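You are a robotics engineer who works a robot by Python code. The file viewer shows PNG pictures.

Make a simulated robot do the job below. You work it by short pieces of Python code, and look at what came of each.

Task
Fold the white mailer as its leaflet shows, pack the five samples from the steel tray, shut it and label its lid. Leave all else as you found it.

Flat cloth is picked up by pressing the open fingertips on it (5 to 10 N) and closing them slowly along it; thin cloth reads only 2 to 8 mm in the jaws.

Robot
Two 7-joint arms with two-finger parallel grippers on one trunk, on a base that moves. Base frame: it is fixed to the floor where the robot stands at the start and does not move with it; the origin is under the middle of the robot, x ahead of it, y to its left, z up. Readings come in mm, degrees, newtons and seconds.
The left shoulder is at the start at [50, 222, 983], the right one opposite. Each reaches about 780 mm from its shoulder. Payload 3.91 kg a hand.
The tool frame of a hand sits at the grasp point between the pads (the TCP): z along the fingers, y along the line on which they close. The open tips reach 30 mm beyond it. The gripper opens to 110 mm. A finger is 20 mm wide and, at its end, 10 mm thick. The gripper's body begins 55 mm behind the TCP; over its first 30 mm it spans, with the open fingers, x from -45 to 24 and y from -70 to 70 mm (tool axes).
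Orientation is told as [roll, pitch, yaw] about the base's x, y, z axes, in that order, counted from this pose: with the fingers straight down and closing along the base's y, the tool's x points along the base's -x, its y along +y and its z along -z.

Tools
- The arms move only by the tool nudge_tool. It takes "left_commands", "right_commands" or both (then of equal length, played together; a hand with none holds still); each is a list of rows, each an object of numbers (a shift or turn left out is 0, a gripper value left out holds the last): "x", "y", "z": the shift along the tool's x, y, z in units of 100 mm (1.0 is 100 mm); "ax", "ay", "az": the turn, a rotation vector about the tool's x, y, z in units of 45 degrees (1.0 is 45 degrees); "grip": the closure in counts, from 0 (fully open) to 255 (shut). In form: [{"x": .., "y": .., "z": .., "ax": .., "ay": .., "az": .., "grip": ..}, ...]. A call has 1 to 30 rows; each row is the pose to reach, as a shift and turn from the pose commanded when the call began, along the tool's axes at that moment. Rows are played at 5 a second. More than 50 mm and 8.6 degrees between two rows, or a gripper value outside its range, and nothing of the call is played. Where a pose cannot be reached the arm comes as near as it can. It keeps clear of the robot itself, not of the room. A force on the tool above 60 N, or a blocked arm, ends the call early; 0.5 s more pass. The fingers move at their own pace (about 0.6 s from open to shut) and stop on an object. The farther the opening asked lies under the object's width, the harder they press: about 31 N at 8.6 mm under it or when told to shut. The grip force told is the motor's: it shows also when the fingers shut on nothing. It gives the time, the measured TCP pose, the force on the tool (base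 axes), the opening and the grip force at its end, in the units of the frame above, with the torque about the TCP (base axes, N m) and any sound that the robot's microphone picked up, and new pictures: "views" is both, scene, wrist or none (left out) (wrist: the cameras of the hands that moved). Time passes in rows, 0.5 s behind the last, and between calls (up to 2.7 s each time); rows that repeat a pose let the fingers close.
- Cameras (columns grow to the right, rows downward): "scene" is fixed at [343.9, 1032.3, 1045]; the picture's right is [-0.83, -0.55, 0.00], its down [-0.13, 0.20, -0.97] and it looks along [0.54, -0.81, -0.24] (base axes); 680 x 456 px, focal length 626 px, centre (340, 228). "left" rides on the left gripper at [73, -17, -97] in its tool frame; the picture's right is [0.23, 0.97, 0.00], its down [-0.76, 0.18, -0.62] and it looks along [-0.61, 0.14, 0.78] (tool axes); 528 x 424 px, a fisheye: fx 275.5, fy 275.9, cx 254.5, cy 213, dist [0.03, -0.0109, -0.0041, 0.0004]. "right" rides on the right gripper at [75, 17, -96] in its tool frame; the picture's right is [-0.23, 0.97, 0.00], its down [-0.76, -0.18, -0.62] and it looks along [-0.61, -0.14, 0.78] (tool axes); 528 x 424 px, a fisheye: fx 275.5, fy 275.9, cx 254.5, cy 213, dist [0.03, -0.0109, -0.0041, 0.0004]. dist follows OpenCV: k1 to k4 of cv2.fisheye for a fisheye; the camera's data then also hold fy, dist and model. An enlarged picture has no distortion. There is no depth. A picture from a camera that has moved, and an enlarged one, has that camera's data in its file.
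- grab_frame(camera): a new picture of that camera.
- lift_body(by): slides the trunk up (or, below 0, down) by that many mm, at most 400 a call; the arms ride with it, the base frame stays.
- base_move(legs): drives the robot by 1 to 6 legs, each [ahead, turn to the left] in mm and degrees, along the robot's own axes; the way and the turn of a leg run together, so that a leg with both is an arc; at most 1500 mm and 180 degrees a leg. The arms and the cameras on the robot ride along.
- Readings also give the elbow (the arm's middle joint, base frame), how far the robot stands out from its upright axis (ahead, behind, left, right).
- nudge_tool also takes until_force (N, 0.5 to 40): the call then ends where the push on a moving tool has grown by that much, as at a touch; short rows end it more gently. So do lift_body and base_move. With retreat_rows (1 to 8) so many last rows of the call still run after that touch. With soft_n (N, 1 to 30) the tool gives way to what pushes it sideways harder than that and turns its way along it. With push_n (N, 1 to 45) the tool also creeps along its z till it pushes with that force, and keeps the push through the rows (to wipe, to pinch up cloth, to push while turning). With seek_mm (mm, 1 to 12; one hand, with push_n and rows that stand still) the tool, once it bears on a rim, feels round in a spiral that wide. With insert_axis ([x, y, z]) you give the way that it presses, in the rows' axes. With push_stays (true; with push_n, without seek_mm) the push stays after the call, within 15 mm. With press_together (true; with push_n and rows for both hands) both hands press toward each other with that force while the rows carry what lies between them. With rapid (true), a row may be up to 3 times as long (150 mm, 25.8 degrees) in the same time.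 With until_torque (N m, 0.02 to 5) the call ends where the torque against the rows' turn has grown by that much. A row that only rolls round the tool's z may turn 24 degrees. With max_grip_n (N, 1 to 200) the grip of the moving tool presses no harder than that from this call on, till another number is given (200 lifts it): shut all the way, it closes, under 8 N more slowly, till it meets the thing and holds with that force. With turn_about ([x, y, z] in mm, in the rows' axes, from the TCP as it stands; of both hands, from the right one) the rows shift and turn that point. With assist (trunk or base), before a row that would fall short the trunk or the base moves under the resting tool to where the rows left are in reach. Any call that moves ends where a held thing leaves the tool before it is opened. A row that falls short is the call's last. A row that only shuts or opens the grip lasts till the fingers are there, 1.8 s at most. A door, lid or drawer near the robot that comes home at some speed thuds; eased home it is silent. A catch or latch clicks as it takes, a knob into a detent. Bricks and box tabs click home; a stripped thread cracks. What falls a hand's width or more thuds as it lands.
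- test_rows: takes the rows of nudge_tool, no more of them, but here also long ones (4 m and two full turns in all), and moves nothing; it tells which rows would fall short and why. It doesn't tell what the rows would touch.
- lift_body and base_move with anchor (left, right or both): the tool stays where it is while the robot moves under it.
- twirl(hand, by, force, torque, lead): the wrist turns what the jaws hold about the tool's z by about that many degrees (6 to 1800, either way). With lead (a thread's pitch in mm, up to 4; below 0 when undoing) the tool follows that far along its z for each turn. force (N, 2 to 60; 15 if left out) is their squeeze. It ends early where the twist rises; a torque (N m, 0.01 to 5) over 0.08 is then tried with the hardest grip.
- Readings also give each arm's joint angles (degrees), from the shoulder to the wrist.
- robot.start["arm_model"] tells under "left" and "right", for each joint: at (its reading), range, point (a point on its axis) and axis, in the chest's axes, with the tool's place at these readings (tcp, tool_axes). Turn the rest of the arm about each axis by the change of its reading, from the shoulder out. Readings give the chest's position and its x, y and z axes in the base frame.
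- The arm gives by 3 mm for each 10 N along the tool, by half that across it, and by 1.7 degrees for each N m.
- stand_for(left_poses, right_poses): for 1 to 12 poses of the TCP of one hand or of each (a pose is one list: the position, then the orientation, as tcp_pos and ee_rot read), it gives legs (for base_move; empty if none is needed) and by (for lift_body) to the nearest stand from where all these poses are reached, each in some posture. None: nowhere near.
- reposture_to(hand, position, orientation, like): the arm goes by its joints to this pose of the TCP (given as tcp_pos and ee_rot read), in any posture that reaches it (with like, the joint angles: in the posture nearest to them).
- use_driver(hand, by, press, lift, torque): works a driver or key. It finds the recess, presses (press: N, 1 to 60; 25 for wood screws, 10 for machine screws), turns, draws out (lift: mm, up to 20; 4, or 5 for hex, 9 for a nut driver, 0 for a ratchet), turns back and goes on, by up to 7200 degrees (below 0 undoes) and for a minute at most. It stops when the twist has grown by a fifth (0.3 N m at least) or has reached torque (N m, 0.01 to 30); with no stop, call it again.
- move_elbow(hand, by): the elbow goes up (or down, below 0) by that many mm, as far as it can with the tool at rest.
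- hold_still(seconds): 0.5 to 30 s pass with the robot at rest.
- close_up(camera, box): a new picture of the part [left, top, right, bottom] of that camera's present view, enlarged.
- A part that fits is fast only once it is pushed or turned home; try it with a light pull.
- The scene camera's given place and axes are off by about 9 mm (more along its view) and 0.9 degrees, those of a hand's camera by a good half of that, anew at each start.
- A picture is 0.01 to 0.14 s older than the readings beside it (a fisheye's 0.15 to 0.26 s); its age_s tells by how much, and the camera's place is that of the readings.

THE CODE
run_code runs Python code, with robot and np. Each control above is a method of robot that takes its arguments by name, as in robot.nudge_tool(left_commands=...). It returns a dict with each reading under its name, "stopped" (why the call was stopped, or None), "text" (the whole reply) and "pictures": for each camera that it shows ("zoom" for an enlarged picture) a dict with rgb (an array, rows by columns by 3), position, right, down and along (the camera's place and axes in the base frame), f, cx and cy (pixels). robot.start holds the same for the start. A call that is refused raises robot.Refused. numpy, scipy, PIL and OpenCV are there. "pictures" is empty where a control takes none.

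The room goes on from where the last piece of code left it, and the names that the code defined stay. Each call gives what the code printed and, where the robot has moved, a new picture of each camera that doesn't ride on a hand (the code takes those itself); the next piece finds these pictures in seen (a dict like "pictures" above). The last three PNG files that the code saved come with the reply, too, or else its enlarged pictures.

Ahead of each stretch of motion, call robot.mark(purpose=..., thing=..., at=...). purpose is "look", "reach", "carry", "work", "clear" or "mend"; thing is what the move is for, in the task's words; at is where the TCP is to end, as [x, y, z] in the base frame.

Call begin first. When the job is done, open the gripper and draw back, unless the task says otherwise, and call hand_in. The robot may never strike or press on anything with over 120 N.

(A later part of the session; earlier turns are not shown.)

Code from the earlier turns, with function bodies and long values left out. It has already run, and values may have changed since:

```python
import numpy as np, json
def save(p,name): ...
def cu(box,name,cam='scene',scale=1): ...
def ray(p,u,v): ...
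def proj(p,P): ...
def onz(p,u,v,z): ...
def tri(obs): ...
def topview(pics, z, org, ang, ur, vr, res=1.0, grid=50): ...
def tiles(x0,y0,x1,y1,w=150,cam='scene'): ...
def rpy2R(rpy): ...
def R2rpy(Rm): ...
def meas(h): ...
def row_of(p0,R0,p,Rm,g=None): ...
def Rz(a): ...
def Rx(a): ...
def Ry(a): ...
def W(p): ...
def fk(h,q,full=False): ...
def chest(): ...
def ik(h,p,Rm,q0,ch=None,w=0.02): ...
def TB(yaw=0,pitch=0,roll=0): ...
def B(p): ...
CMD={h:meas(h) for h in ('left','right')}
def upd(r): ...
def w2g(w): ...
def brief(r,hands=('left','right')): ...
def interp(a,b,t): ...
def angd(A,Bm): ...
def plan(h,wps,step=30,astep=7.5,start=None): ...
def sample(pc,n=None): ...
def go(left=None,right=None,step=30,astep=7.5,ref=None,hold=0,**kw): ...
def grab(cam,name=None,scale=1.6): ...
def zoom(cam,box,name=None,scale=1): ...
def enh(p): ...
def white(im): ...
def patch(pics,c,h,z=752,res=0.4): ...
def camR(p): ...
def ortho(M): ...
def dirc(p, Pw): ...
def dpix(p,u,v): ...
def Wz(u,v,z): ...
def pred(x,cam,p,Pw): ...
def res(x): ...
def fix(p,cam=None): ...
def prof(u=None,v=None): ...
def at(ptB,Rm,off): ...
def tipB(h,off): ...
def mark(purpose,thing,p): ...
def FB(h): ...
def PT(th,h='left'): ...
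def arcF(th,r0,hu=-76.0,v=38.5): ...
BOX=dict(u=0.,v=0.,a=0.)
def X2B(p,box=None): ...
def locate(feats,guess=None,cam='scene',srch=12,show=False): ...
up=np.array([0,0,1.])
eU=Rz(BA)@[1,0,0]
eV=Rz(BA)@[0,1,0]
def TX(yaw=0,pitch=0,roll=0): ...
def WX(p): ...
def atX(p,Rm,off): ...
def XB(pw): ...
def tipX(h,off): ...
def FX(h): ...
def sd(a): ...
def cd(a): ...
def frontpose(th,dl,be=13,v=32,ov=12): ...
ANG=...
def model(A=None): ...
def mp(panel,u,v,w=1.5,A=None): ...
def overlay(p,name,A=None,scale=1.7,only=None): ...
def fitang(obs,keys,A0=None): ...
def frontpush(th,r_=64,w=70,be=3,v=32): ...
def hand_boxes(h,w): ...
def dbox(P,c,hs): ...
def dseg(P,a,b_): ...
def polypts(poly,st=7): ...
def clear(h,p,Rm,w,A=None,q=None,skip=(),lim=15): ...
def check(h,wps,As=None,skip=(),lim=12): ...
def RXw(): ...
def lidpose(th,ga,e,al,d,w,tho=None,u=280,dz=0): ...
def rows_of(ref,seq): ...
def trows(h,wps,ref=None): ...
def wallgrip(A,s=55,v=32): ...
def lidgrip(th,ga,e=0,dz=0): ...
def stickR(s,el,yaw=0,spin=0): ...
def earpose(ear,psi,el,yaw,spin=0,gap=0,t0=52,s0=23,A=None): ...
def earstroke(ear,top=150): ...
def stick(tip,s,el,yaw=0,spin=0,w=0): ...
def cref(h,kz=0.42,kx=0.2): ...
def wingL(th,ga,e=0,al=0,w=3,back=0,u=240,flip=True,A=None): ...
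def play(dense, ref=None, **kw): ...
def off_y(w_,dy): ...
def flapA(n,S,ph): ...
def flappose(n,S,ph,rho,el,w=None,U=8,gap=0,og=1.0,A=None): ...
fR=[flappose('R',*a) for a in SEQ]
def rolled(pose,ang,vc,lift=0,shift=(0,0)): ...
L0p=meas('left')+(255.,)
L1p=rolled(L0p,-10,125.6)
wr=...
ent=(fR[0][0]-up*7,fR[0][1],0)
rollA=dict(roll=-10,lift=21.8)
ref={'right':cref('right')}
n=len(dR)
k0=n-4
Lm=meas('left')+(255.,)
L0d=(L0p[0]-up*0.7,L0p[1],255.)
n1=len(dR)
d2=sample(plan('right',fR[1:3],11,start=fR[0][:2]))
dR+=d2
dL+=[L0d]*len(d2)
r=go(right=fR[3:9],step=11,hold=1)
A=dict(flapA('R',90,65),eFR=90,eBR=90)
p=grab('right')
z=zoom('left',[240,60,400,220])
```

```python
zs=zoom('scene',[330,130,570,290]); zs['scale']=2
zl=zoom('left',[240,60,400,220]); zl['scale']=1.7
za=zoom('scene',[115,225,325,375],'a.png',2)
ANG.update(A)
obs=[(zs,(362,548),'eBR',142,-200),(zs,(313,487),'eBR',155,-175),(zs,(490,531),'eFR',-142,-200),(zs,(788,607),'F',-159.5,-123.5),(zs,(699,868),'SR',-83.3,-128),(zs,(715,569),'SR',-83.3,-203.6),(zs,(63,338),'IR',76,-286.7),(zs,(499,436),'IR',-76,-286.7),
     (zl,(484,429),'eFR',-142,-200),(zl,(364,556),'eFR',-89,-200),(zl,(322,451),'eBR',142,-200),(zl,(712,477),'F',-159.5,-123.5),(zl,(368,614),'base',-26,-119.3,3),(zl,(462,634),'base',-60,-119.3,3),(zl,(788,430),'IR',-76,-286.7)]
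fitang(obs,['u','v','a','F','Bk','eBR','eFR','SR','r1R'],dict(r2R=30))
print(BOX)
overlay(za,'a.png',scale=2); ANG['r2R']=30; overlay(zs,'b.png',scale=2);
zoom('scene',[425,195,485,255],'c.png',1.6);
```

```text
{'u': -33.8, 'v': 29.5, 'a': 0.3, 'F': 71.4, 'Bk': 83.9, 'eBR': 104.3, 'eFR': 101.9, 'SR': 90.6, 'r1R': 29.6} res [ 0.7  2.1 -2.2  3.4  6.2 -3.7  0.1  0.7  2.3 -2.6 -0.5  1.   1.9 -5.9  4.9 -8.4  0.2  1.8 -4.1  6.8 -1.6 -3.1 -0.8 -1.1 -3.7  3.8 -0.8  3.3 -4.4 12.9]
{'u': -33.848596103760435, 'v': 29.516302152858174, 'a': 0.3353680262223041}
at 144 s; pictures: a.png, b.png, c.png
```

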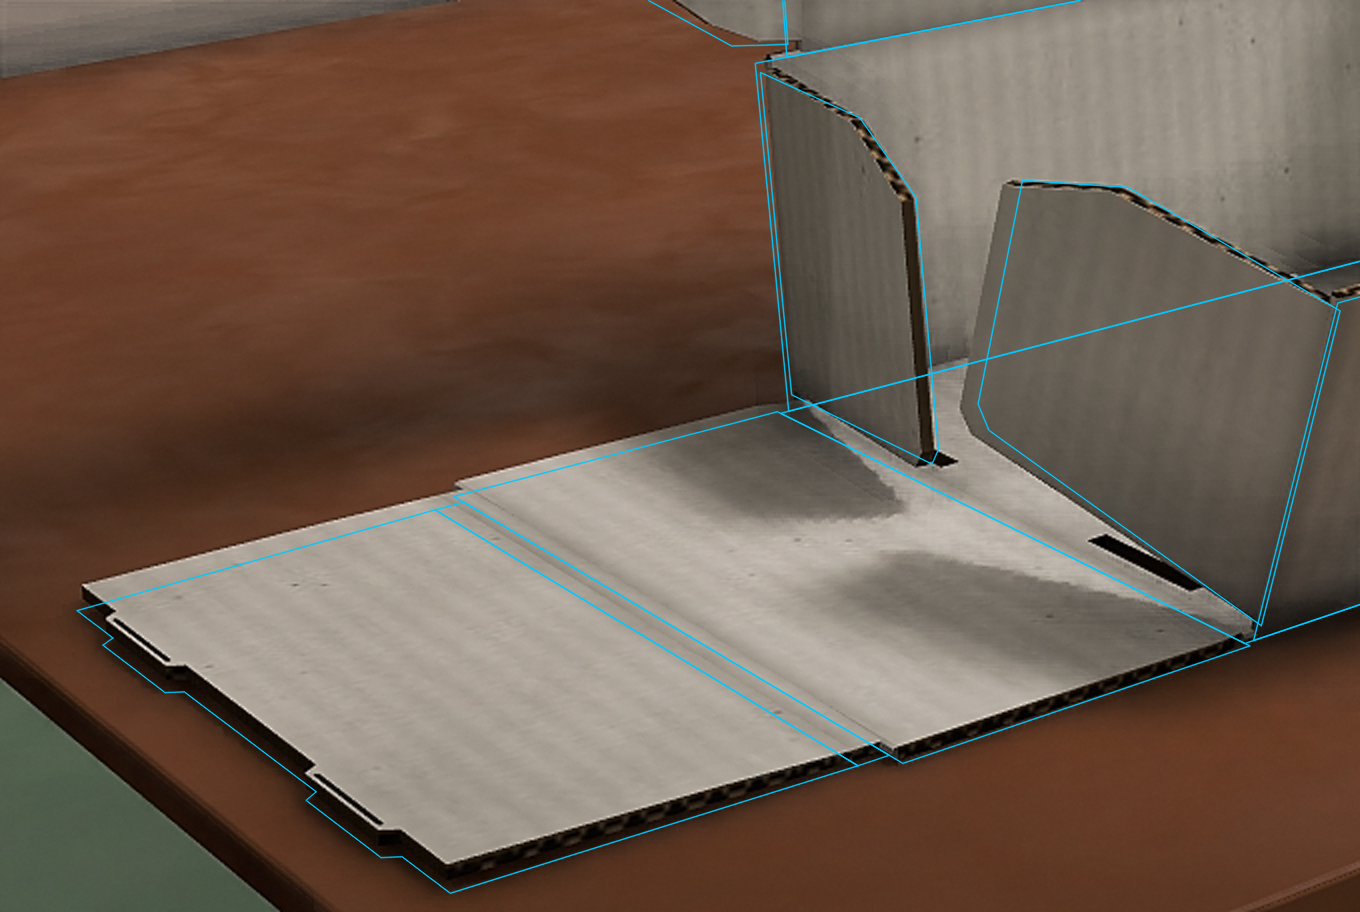

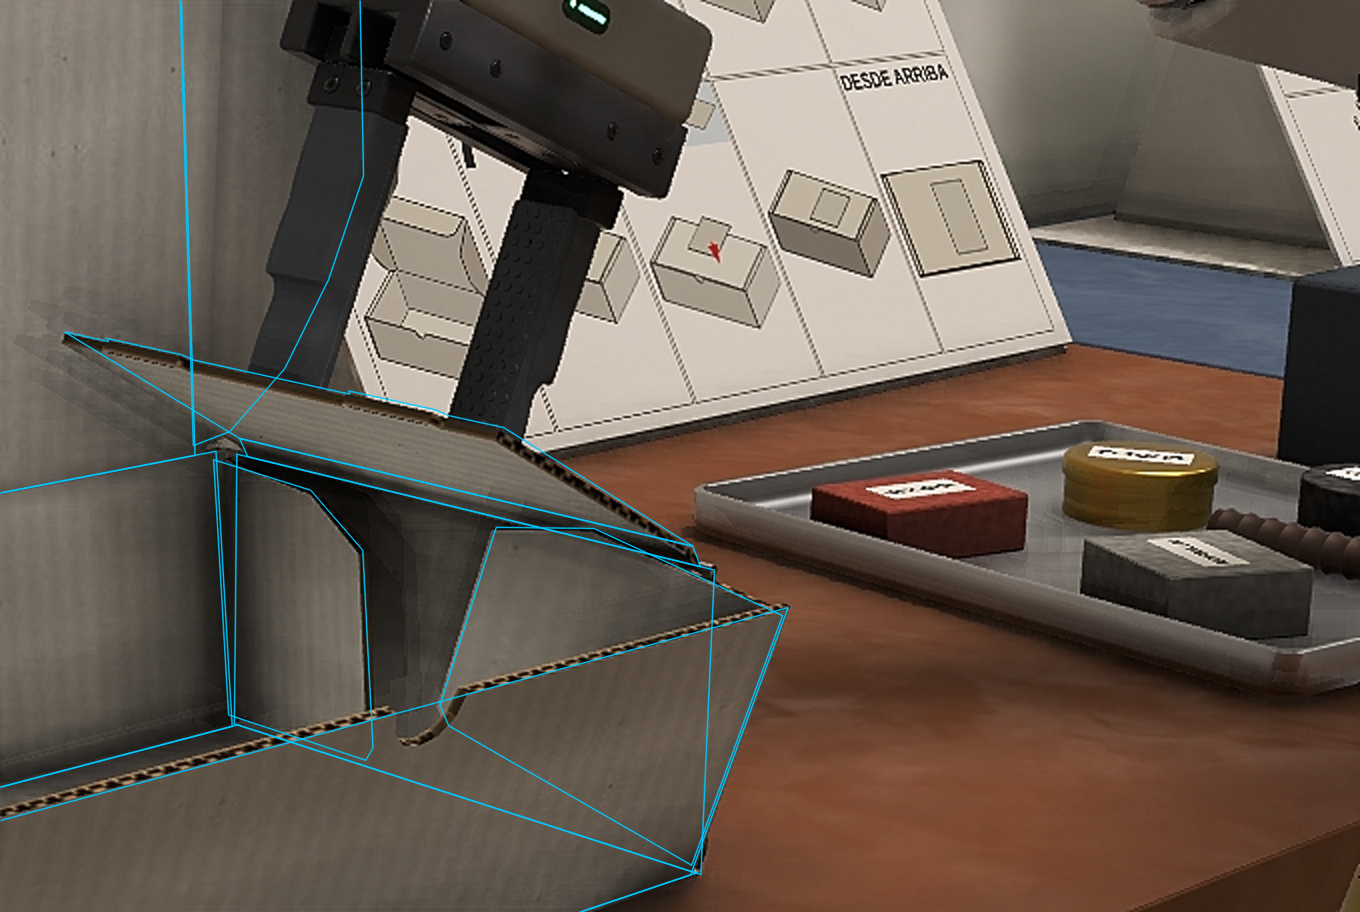

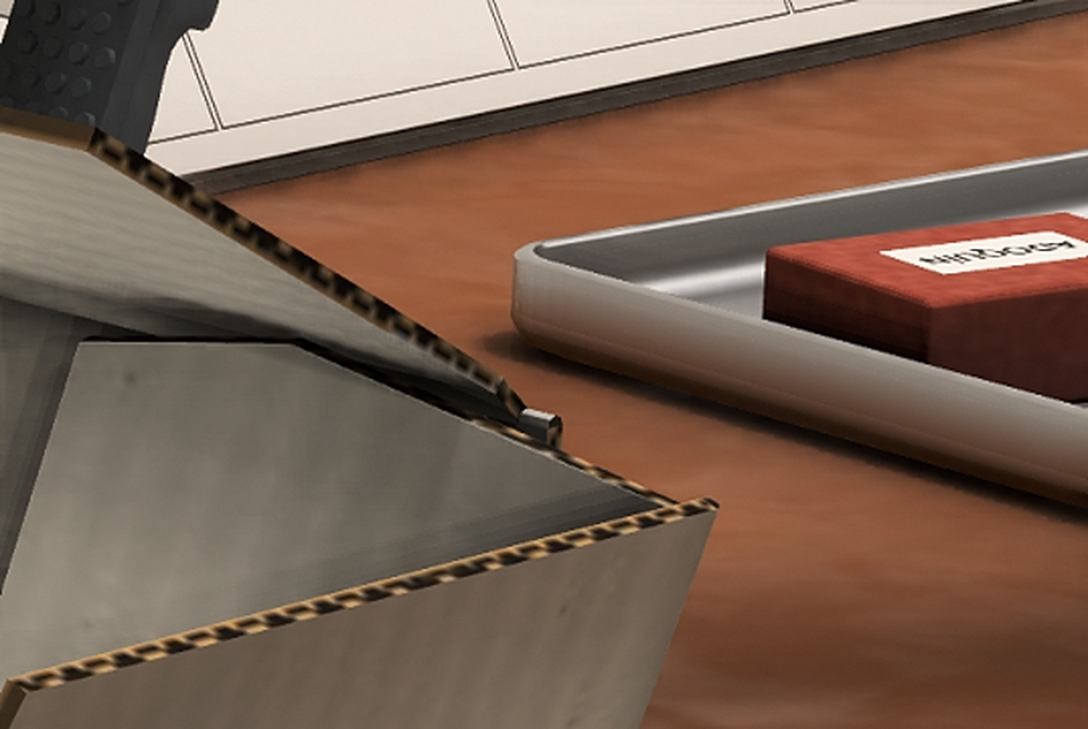

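```python
obs2=obs+[(za,(83,585),'IL',76,286.7,3),(za,(447,863),'IL',-76,286.7,3),(za,(1090,540),'base',-26,121.6,3),(za,(1205,586),'base',-60,117,3),(za,(767,56),'Bk',160.2,123.5),(za,(1333,297),'F',-159.5,123.5)]
fitang(obs2,['u','v','a','F','Bk','eBR','eFR','SR','r1R','roll','pitch','lift','SL'],dict(r2R=30))
ANG.update(roll=0,pitch=0,lift=0,SL=0)
p,Rm=meas('right'); T=model()[1]['IR']; print('inner tip in inner-wall frame',np.linalg.inv(T)@np.r_[tipX('right',[0,33.9+5,30]),1])
SEQ2=[(89,70,58,67,68),(86,86,58,68,None),(83,102,58,70,None),(82,116,58,72,None),(83,130,57,75,None)]
fR2=[flappose('R',*a,U=6,og=2.5) for a in SEQ2]
for a,w in zip(SEQ2,fR2): print(a,XB(w[0]+w[1][:,2]*30).round(),round(w[2]))
print(tipX('right',[0,0,30]))
```

```text
{'u': -33.2, 'v': 28.0, 'a': -0.1, 'F': 71.7, 'Bk': 84.3, 'eBR': 105.8, 'eFR': 102.9, 'SR': 91.5, 'r1R': 28.9, 'roll': 0.0, 'pitch': 0.0, 'lift': 0.4, 'SL': 0.7} res [ 0.   3.   0.1  3.2  6.4 -3.7  1.8 -1.9  5.4 -4.4 -0.2  0.1  3.5 -6.8  3.  -8.5  0.1  1.7 -3.4  6.8 -1.4 -1.8 -0.7 -3.9 -2.9  0.5 -0.   0.6 -4.6 13.5 -2.8
 -0.6 -0.8  0.7 -3.  -0.8  3.8 -1.6 -5.6  2.6  0.7 -0. ]
inner tip in inner-wall frame [  17.2 -263.7    2.1    1. ]
(89, 70, 58, 67, 68) [   6. -106.   92.] 68
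(86, 86, 58, 68, None) [   6. -104.   81.] 65
(83, 102, 58, 70, None) [   6. -107.   70.] 63
(82, 116, 58, 72, None) [   6. -108.   58.] 60
(83, 130, 57, 75, None) [   6. -109.   48.] 52
[  17.9 -109.2   95.8]
at 144 s; pictures: none, as the robot has not moved
```

```python
SEQ2=[(89,72,55,67,68),(86,87,55,68,None),(83,102,55,70,None),(82,116,55,72,None)]
fR2=[flappose('R',*a,U=16,og=2.5) for a in SEQ2]
mark('work','roll the right inner wall over the ears',WX([10,-122,55]))
r=go(right=fR2,step=6,astep=3,hold=1); brief(r,('left',))
A=dict(flapA('R',82,116),eFR=88,eBR=88,F=80)
z=zoom('scene',[330,130,570,290]); z['scale']=2; overlay(z,'b.png',A,scale=2); p=grab('right'); overlay(p,'a.png',A,scale=1.6); z=zoom('left',[240,60,400,220]); z['scale']=1.7; overlay(z,'c.png',A,scale=1.7);
```

```text
t=146.2 stopped=None
 right B=[-17.8 -84.1 105.2] rpy=[21.3 -0.6  0.2] F=[-2.1  6.4 30.9] M=[1.31 0.17 0.09] w=59.8 gf=9.0 q=[  43.   28.  -57.  114. -119.   89. -112.]
 # right joints allow a turn about the tool's z of: [310.0, -70.0]
 # stops so far: 1
t=146.2 stopped=None
 left B=[ 52.  163.4 168.7] rpy=[-9.4 78.  81.8] F=[ 0.9  0.5 -0.4] M=[ 0.04 -0.1   0.01] w=2.3 gf=31.3 q=[ 30.  56. -38.  85. 141. -72.  86.]
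 # right joints allow a turn about the tool's z of: [310.0, -70.0]
 # stops so far: 1
at 146 s; pictures: scene, b.png, a.png, c.png
```

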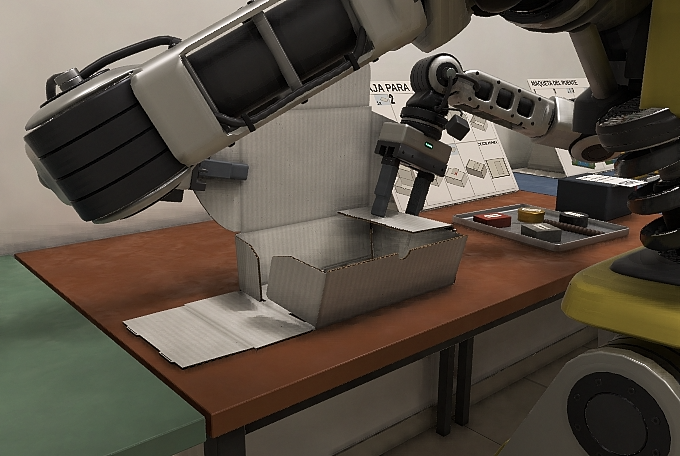

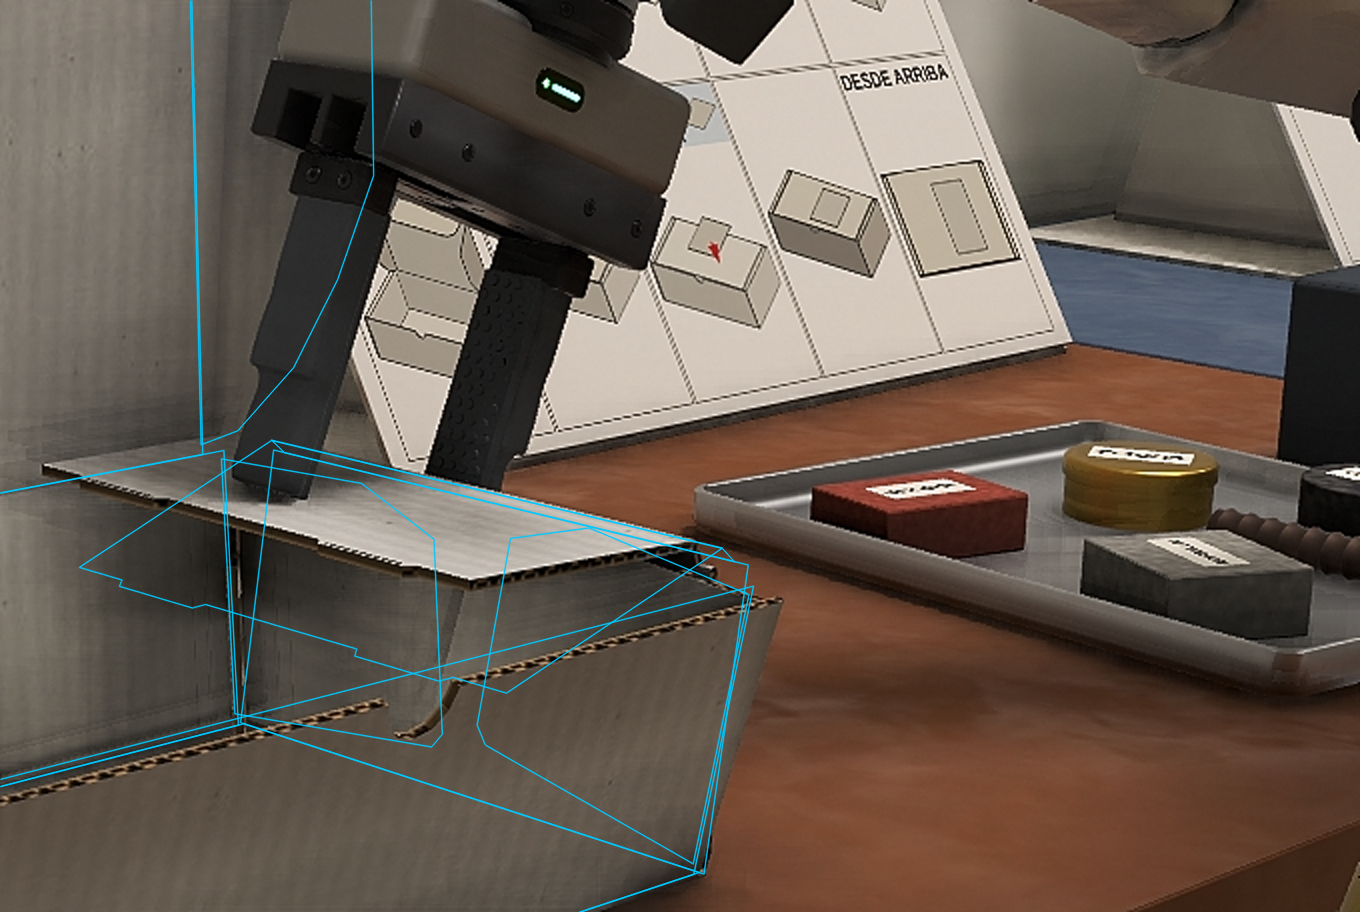

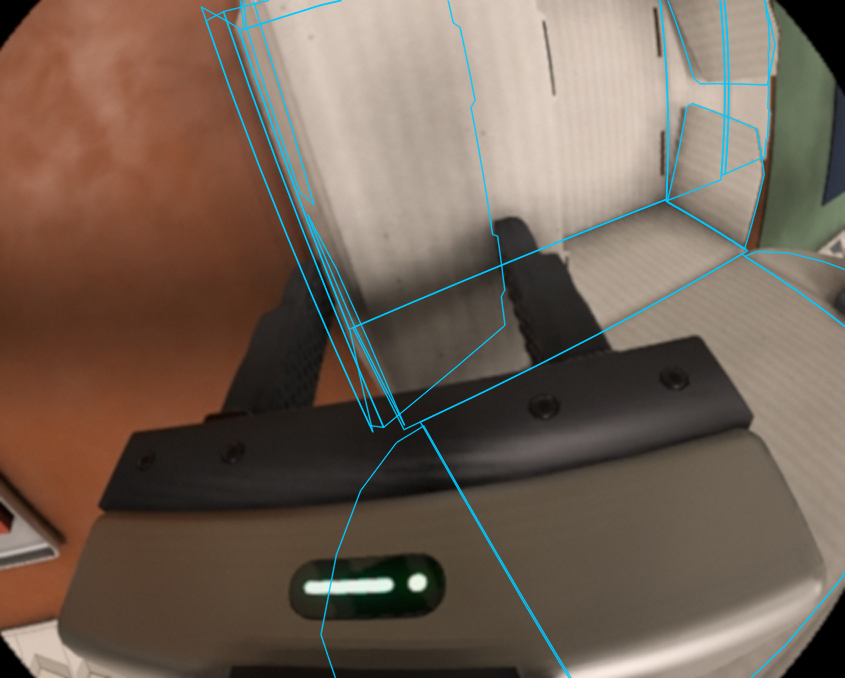

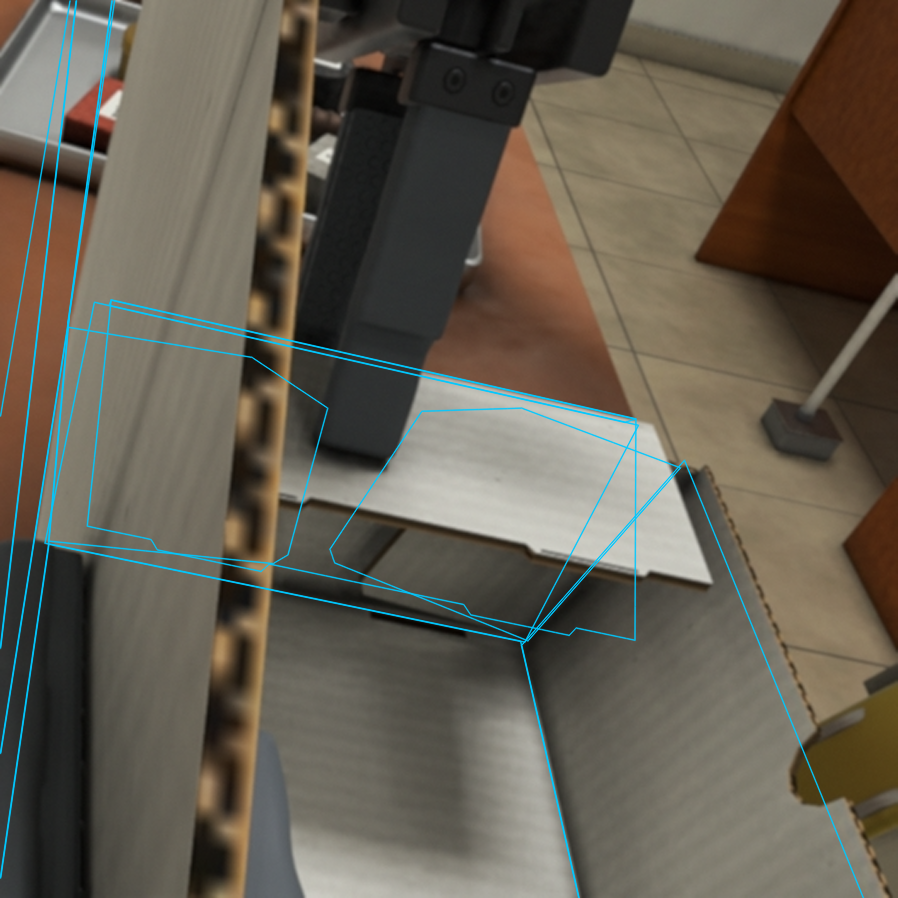

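```python
rel=flappose('R',88,80,55,68,None,U=16,og=2.5)
mark('mend','right inner wall: ease off the jam',rel[0])
r=go(right=[rel],ref={'right':CMD['right']},step=7,hold=1); brief(r,('left',)); print(tipX('right',[0,0,30]),XB(rel[0]+rel[1][:,2]*30))
A=dict(flapA('R',88,80),eFR=90,eBR=90,F=73)
zs=zoom('scene',[330,130,570,290]); zs['scale']=2; overlay(zs,'b.png',A,scale=2); za=zoom('scene',[115,225,325,375]); za['scale']=2; overlay(za,'a.png',A,scale=2);
```

```text
t=147.6 stopped=None
 right B=[-18.5 -86.7 113.4] rpy=[21.9  0.  -0.2] F=[ 0.3 -1.2  0.2] M=[ 0.01 -0.03 -0.01] w=61.0 gf=0.2 q=[  42.   28.  -55.  114. -118.   91. -112.]
 # right joints allow a turn about the tool's z of: [300.0, -60.0]
 # stops so far: 1
t=147.6 stopped=None
 left B=[ 53.  164.2 169.8] rpy=[-7.7 78.1 83.5] F=[-0.2 -0.1 -0.8] M=[ 0.07  0.05 -0.07] w=2.3 gf=31.3 q=[ 30.  56. -38.  85. 141. -72.  86.]
 # right joints allow a turn about the tool's z of: [300.0, -60.0]
 # stops so far: 1
[  14.9 -103.5   85.6] [  16.  -103.9   85. ]
at 148 s; pictures: scene, b.png, a.png
```

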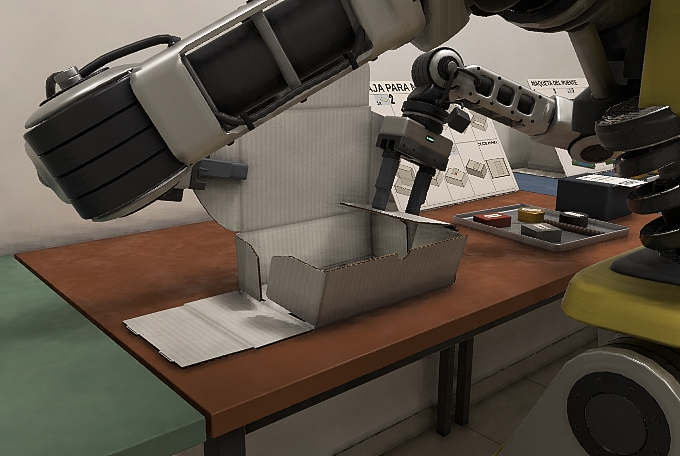

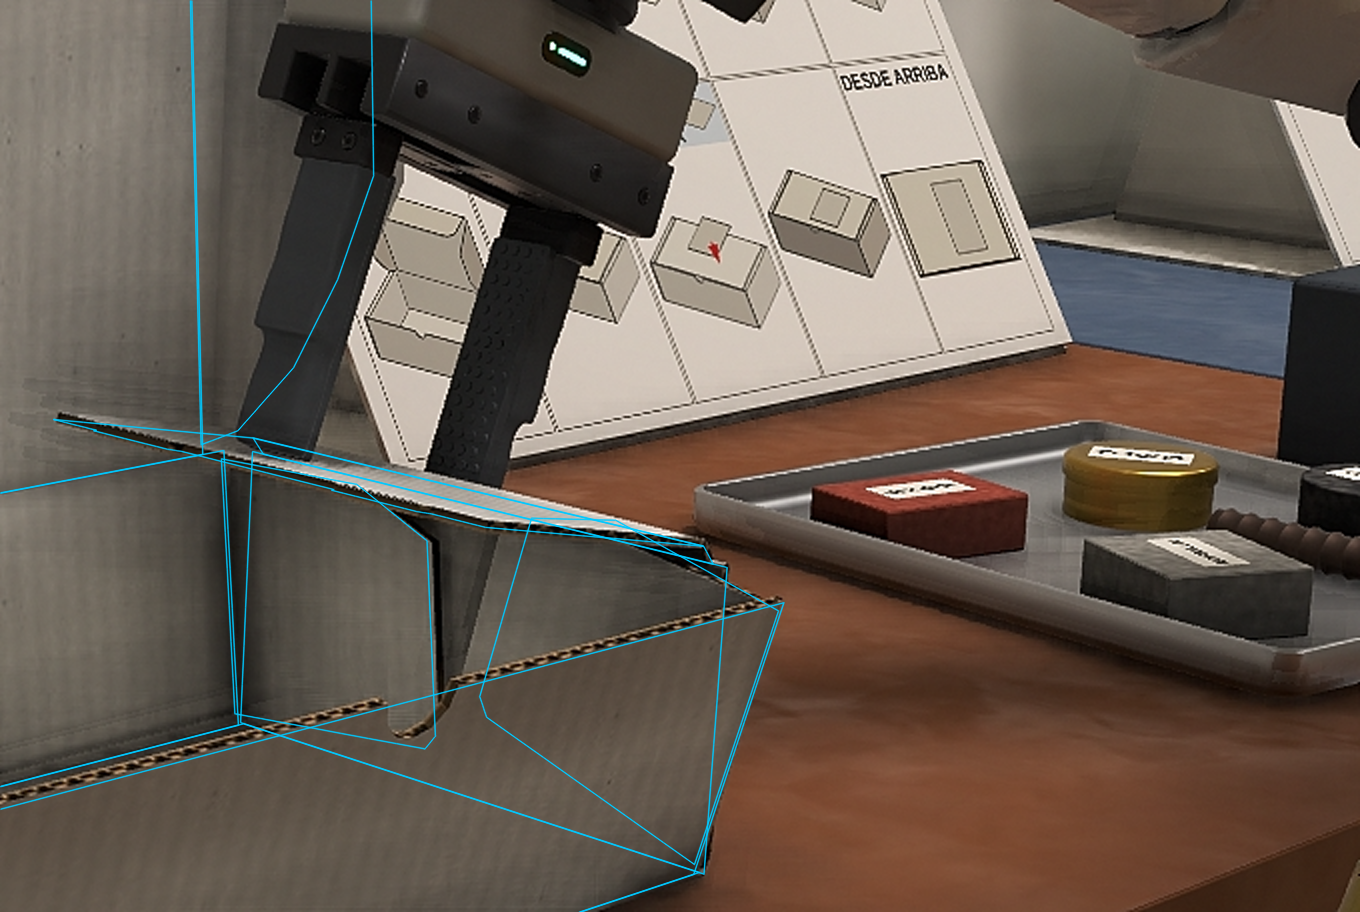

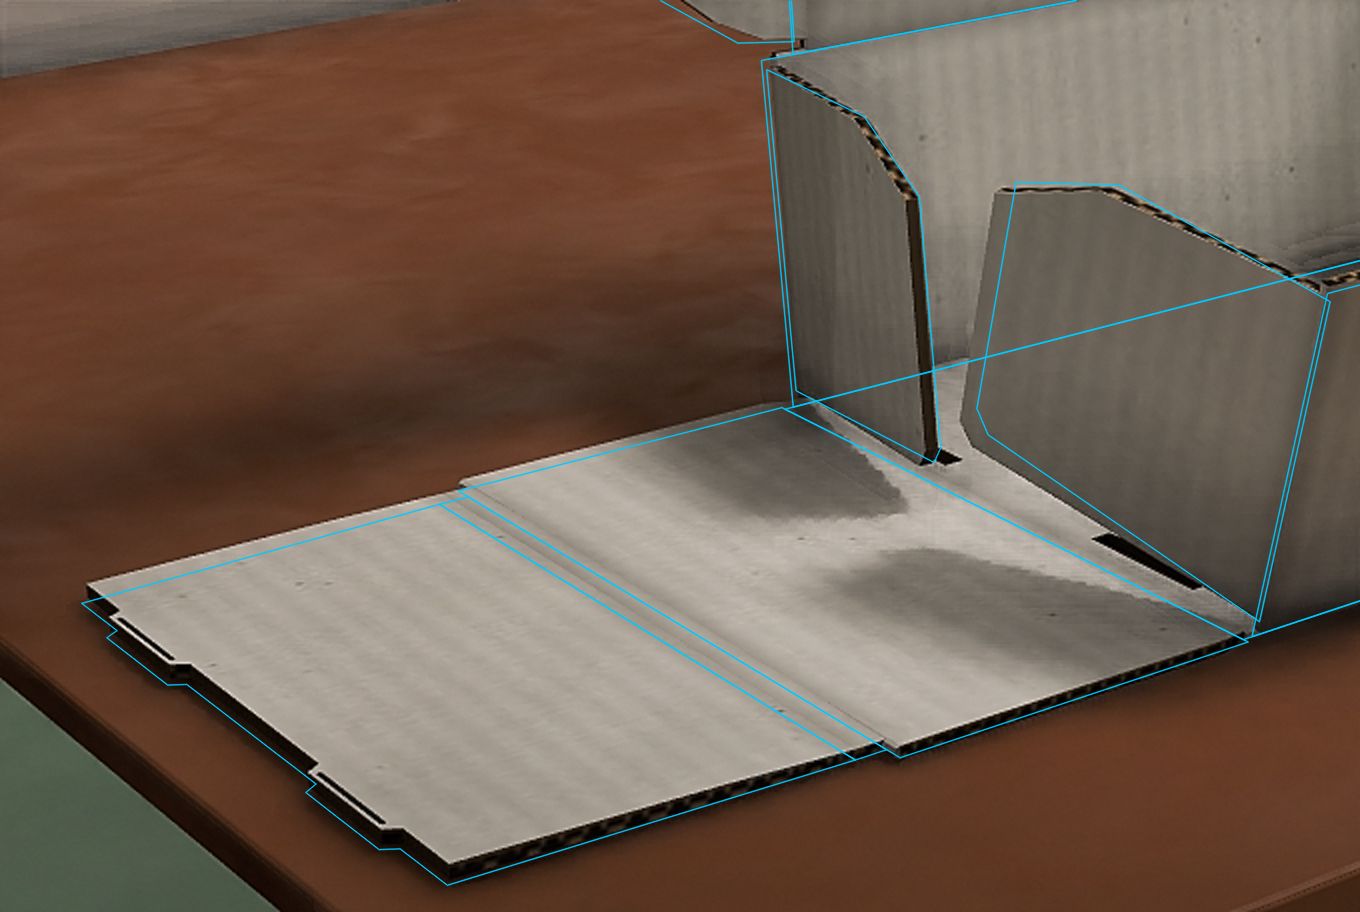

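```python
ANG.update(flapA('R',88,88)); ANG.update(F=73.5,eFL=75,eBL=81,eFR=90,eBR=90)
RH=RXw()@stickR(1,8,0,90)
def earpress(zc,w,U=0): return (atX([U,137,zc],RH,[-11,0,-15]),RH,w)
pL,RLm=meas('left')
wl=[(pL+eU*6,RLm,60,4),(pL+eU*14-RLm[:,2]*88,RLm,60),(earpress(118,46)[0]+eV*55+eU*20,RH,46),earpress(92,46)]
Ab=dict(Bk=74,Lid=3)
check('left',wl+[earpress(84,46),earpress(69,10)],[Ab]*5+[dict(Bk=90,F=90)],lim=15)
pr_=flappose('R',88,90.5,55,68,61,U=15)
mark('mend','left ears: press them down to pull both walls upright',earpress(69,10)[0])
r=go(right=[pr_],step=4)
r=go(left=wl,step=25); brief(r,('right',))
za=zoom('scene',[160,150,400,345]); za['scale']=2; overlay(za,'a.png',Ab,scale=2); p=grab('left'); overlay(p,'b.png',Ab,scale=1.6);
```

```text
0 [ 92. 136. 170.] [ 31.  56. -38.  83. 141. -73.  87.] err 0 {'f-:Lid': -5, 'f-:WL': -8, 'body:WL': 1}
1 [ 98. 223. 188.] [ 35.  59. -36.  70. 144. -88.  83.] err 0 {'f-:WL': 6}
2 [ 20. 176. 127.] [ 14.  64. -35.  86. 150. -76.  72.] err 0 {}
3 [ -0. 121. 101.] [ 11.  60. -38.  93. 147. -67.  71.] err 0 {'f+:eFL': 8, 'f-:eBL': 7}
4 [ -0. 121.  93.] [ 11.  59. -38.  92. 147. -67.  71.] err 0 {'f+:eFL': 1, 'f-:eBL': -1}
5 [ -0. 121.  78.] [ 11.  57. -39.  89. 146. -68.  69.] err 0 {'f+:eFL': 0, 'f-:eFL': 13, 'f+:eBL': 11, 'f-:eBL': -1}
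t=148.6 stopped=None
 right B=[-18.2 -85.5 107.8] rpy=[22.8 -0.2  0.2] F=[-1.7 -1.2  8.2] M=[0.31 0.01 0.  ] w=61.1 gf=1.1 q=[  42.   28.  -56.  114. -118.   89. -113.]
 # right joints allow a turn about the tool's z of: [310.0, -60.0]
 # stops so far: 1
t=151.7 stopped=None
 left B=[-33.9 150.1 102.3] rpy=[-1.6 82.1 88.9] F=[2.8 6.8 2.6] M=[-0.1  -0.12  0.2 ] w=46.5 gf=1.6 q=[  9.  59. -34.  93. 146. -67.  72.]
 # left joints allow a turn about the tool's z of: [270.0, -110.0]
 # stops so far: 1
t=151.7 stopped=None
 right B=[-18.5 -87.4 105.7] rpy=[21.8 -0.1  0.3] F=[-1.4 -6.8  5.9] M=[-0.16  0.02  0.19] w=61.7 gf=2.5 q=[  42.   28.  -56.  114. -118.   90. -113.]
 # left joints allow a turn about the tool's z of: [270.0, -110.0]
 # stops so far: 1
at 152 s; pictures: scene, a.png, b.png
```

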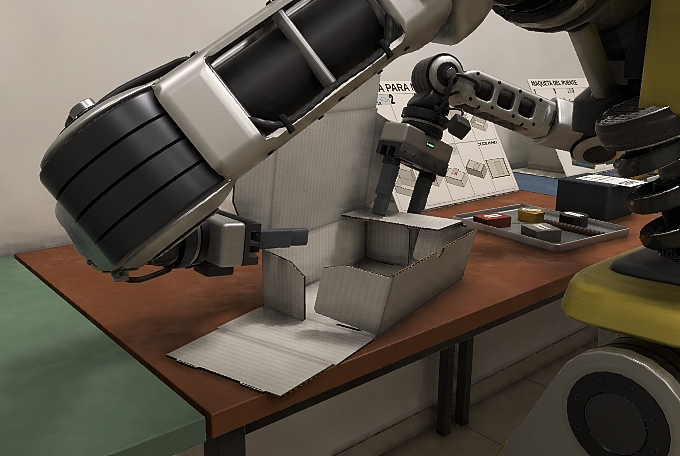

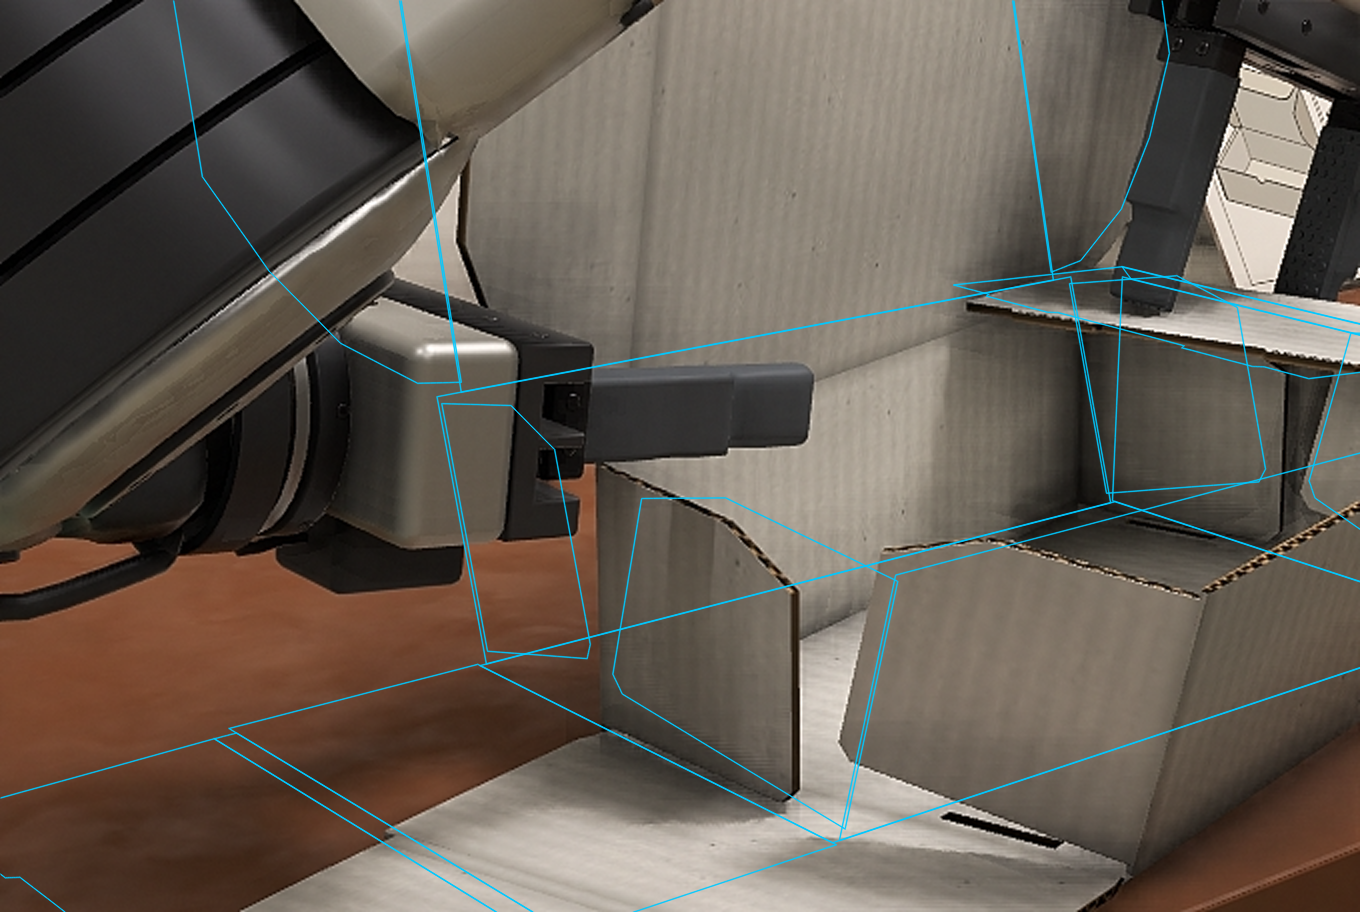

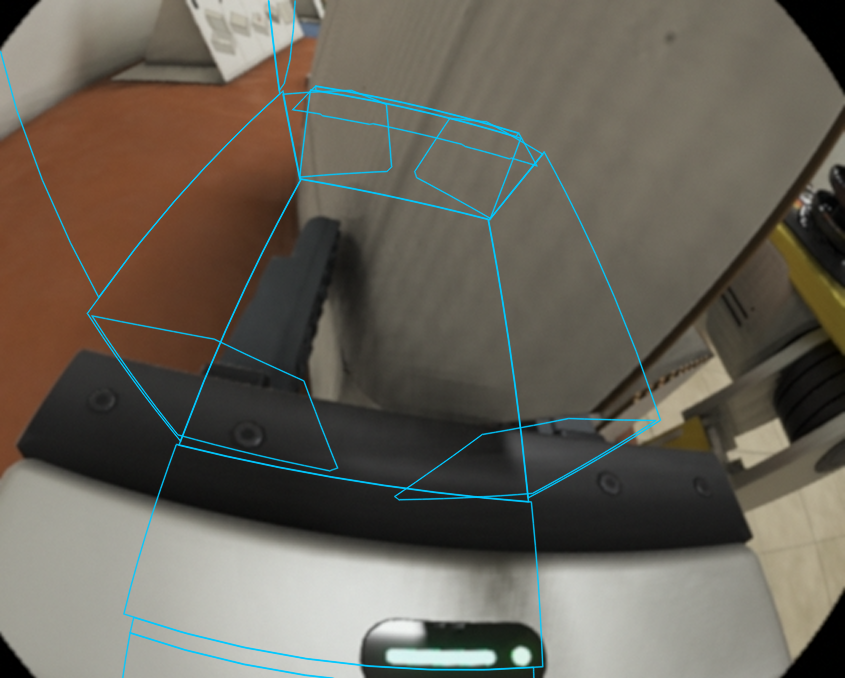

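```python
import inspect
ps=grab('scene','s_now'); pl=grab('left','l_now'); pr=grab('right','r_now')
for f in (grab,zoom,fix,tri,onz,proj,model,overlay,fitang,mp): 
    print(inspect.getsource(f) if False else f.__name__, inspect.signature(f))
print(ANG,BOX)
```

```text
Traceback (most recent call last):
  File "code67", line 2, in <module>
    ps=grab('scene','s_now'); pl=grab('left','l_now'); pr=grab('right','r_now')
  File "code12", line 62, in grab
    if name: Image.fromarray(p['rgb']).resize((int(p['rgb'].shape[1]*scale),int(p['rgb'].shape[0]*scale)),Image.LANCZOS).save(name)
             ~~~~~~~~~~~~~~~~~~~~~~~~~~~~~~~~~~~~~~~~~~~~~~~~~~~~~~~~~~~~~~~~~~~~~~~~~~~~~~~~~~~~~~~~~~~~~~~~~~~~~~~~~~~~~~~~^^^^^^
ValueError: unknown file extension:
at 152 s; pictures: none, as the robot has not moved
```

```python
ps=grab('scene','s_now.png'); pl=grab('left','l_now.png'); pr=grab('right','r_now.png')
print(ANG,BOX)
```

```text
{'F': 73.5, 'Bk': 84.30188176875183, 'Lid': 2.5, 'Tk': 0.0, 'WL': 0.0, 'WR': 0.0, 'eFL': 75, 'eFR': 90, 'eBL': 81, 'eBR': 90, 'SL': 0, 'SR': 88, 'r1L': 0.0, 'r2L': 0.0, 'r1R': 44.0, 'r2R': 44.0, 'pitch': 0, 'roll': 0, 'lift': 0} {'u': -33.176885669689696, 'v': 28.00715817293826, 'a': -0.09926693611129037}
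at 152 s; pictures: s_now.png, l_now.png, r_now.png
```

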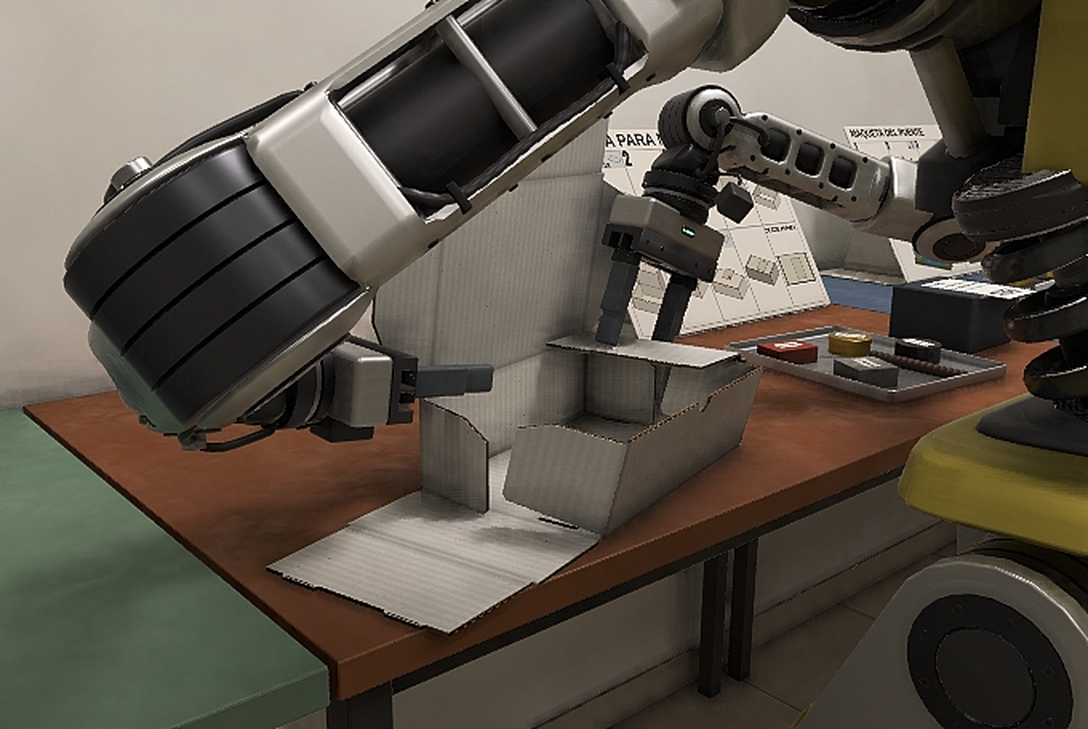

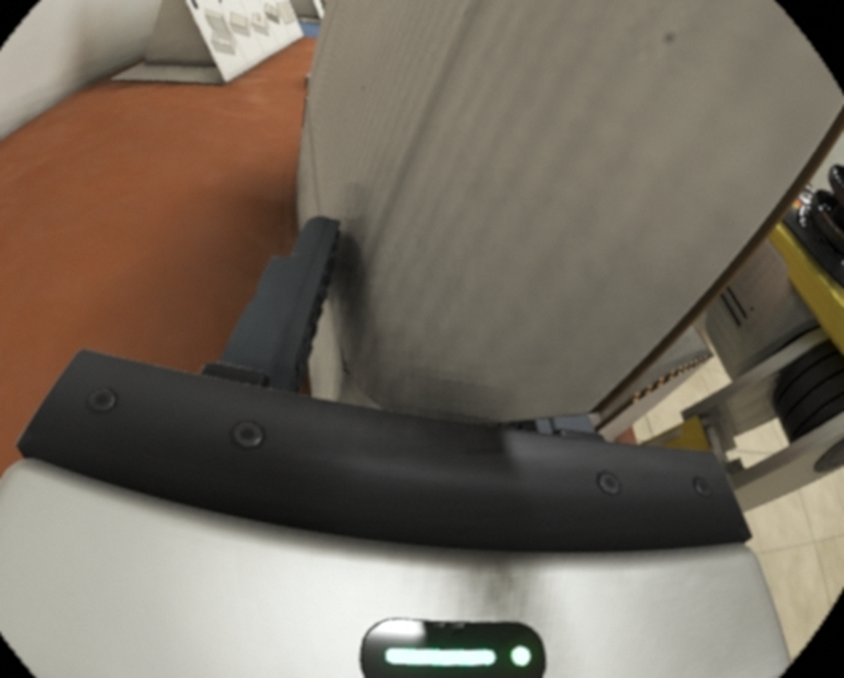

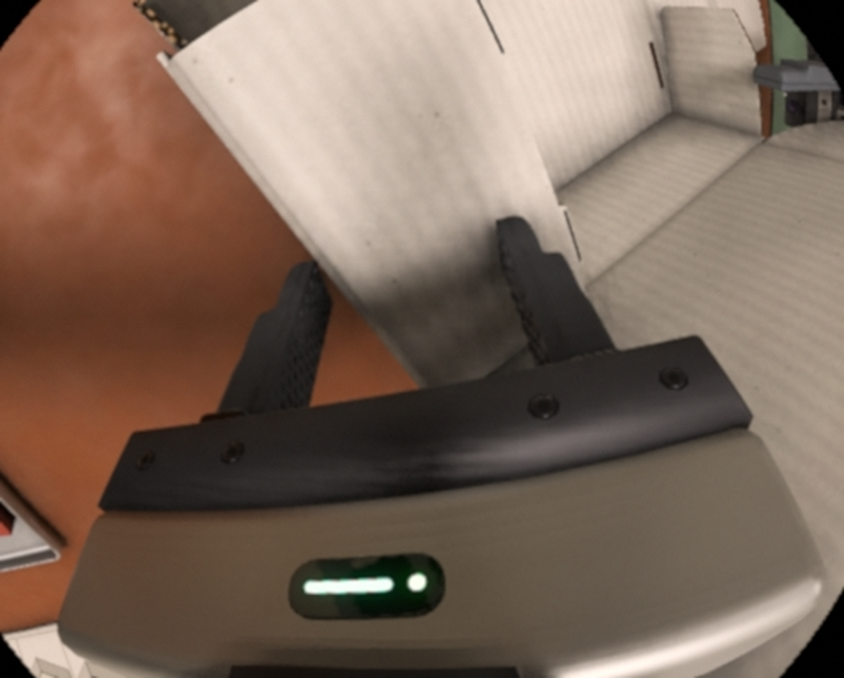

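```python
z1=zoom('scene',[160,290,400,410],'z1.png',2)
z2=zoom('scene',[330,190,490,300],'z2.png',2)
print(z1['rgb'].shape,z2['rgb'].shape)
```

```text
(456, 680, 3) (456, 680, 3)
at 152 s; pictures: z1.png, z2.png
```

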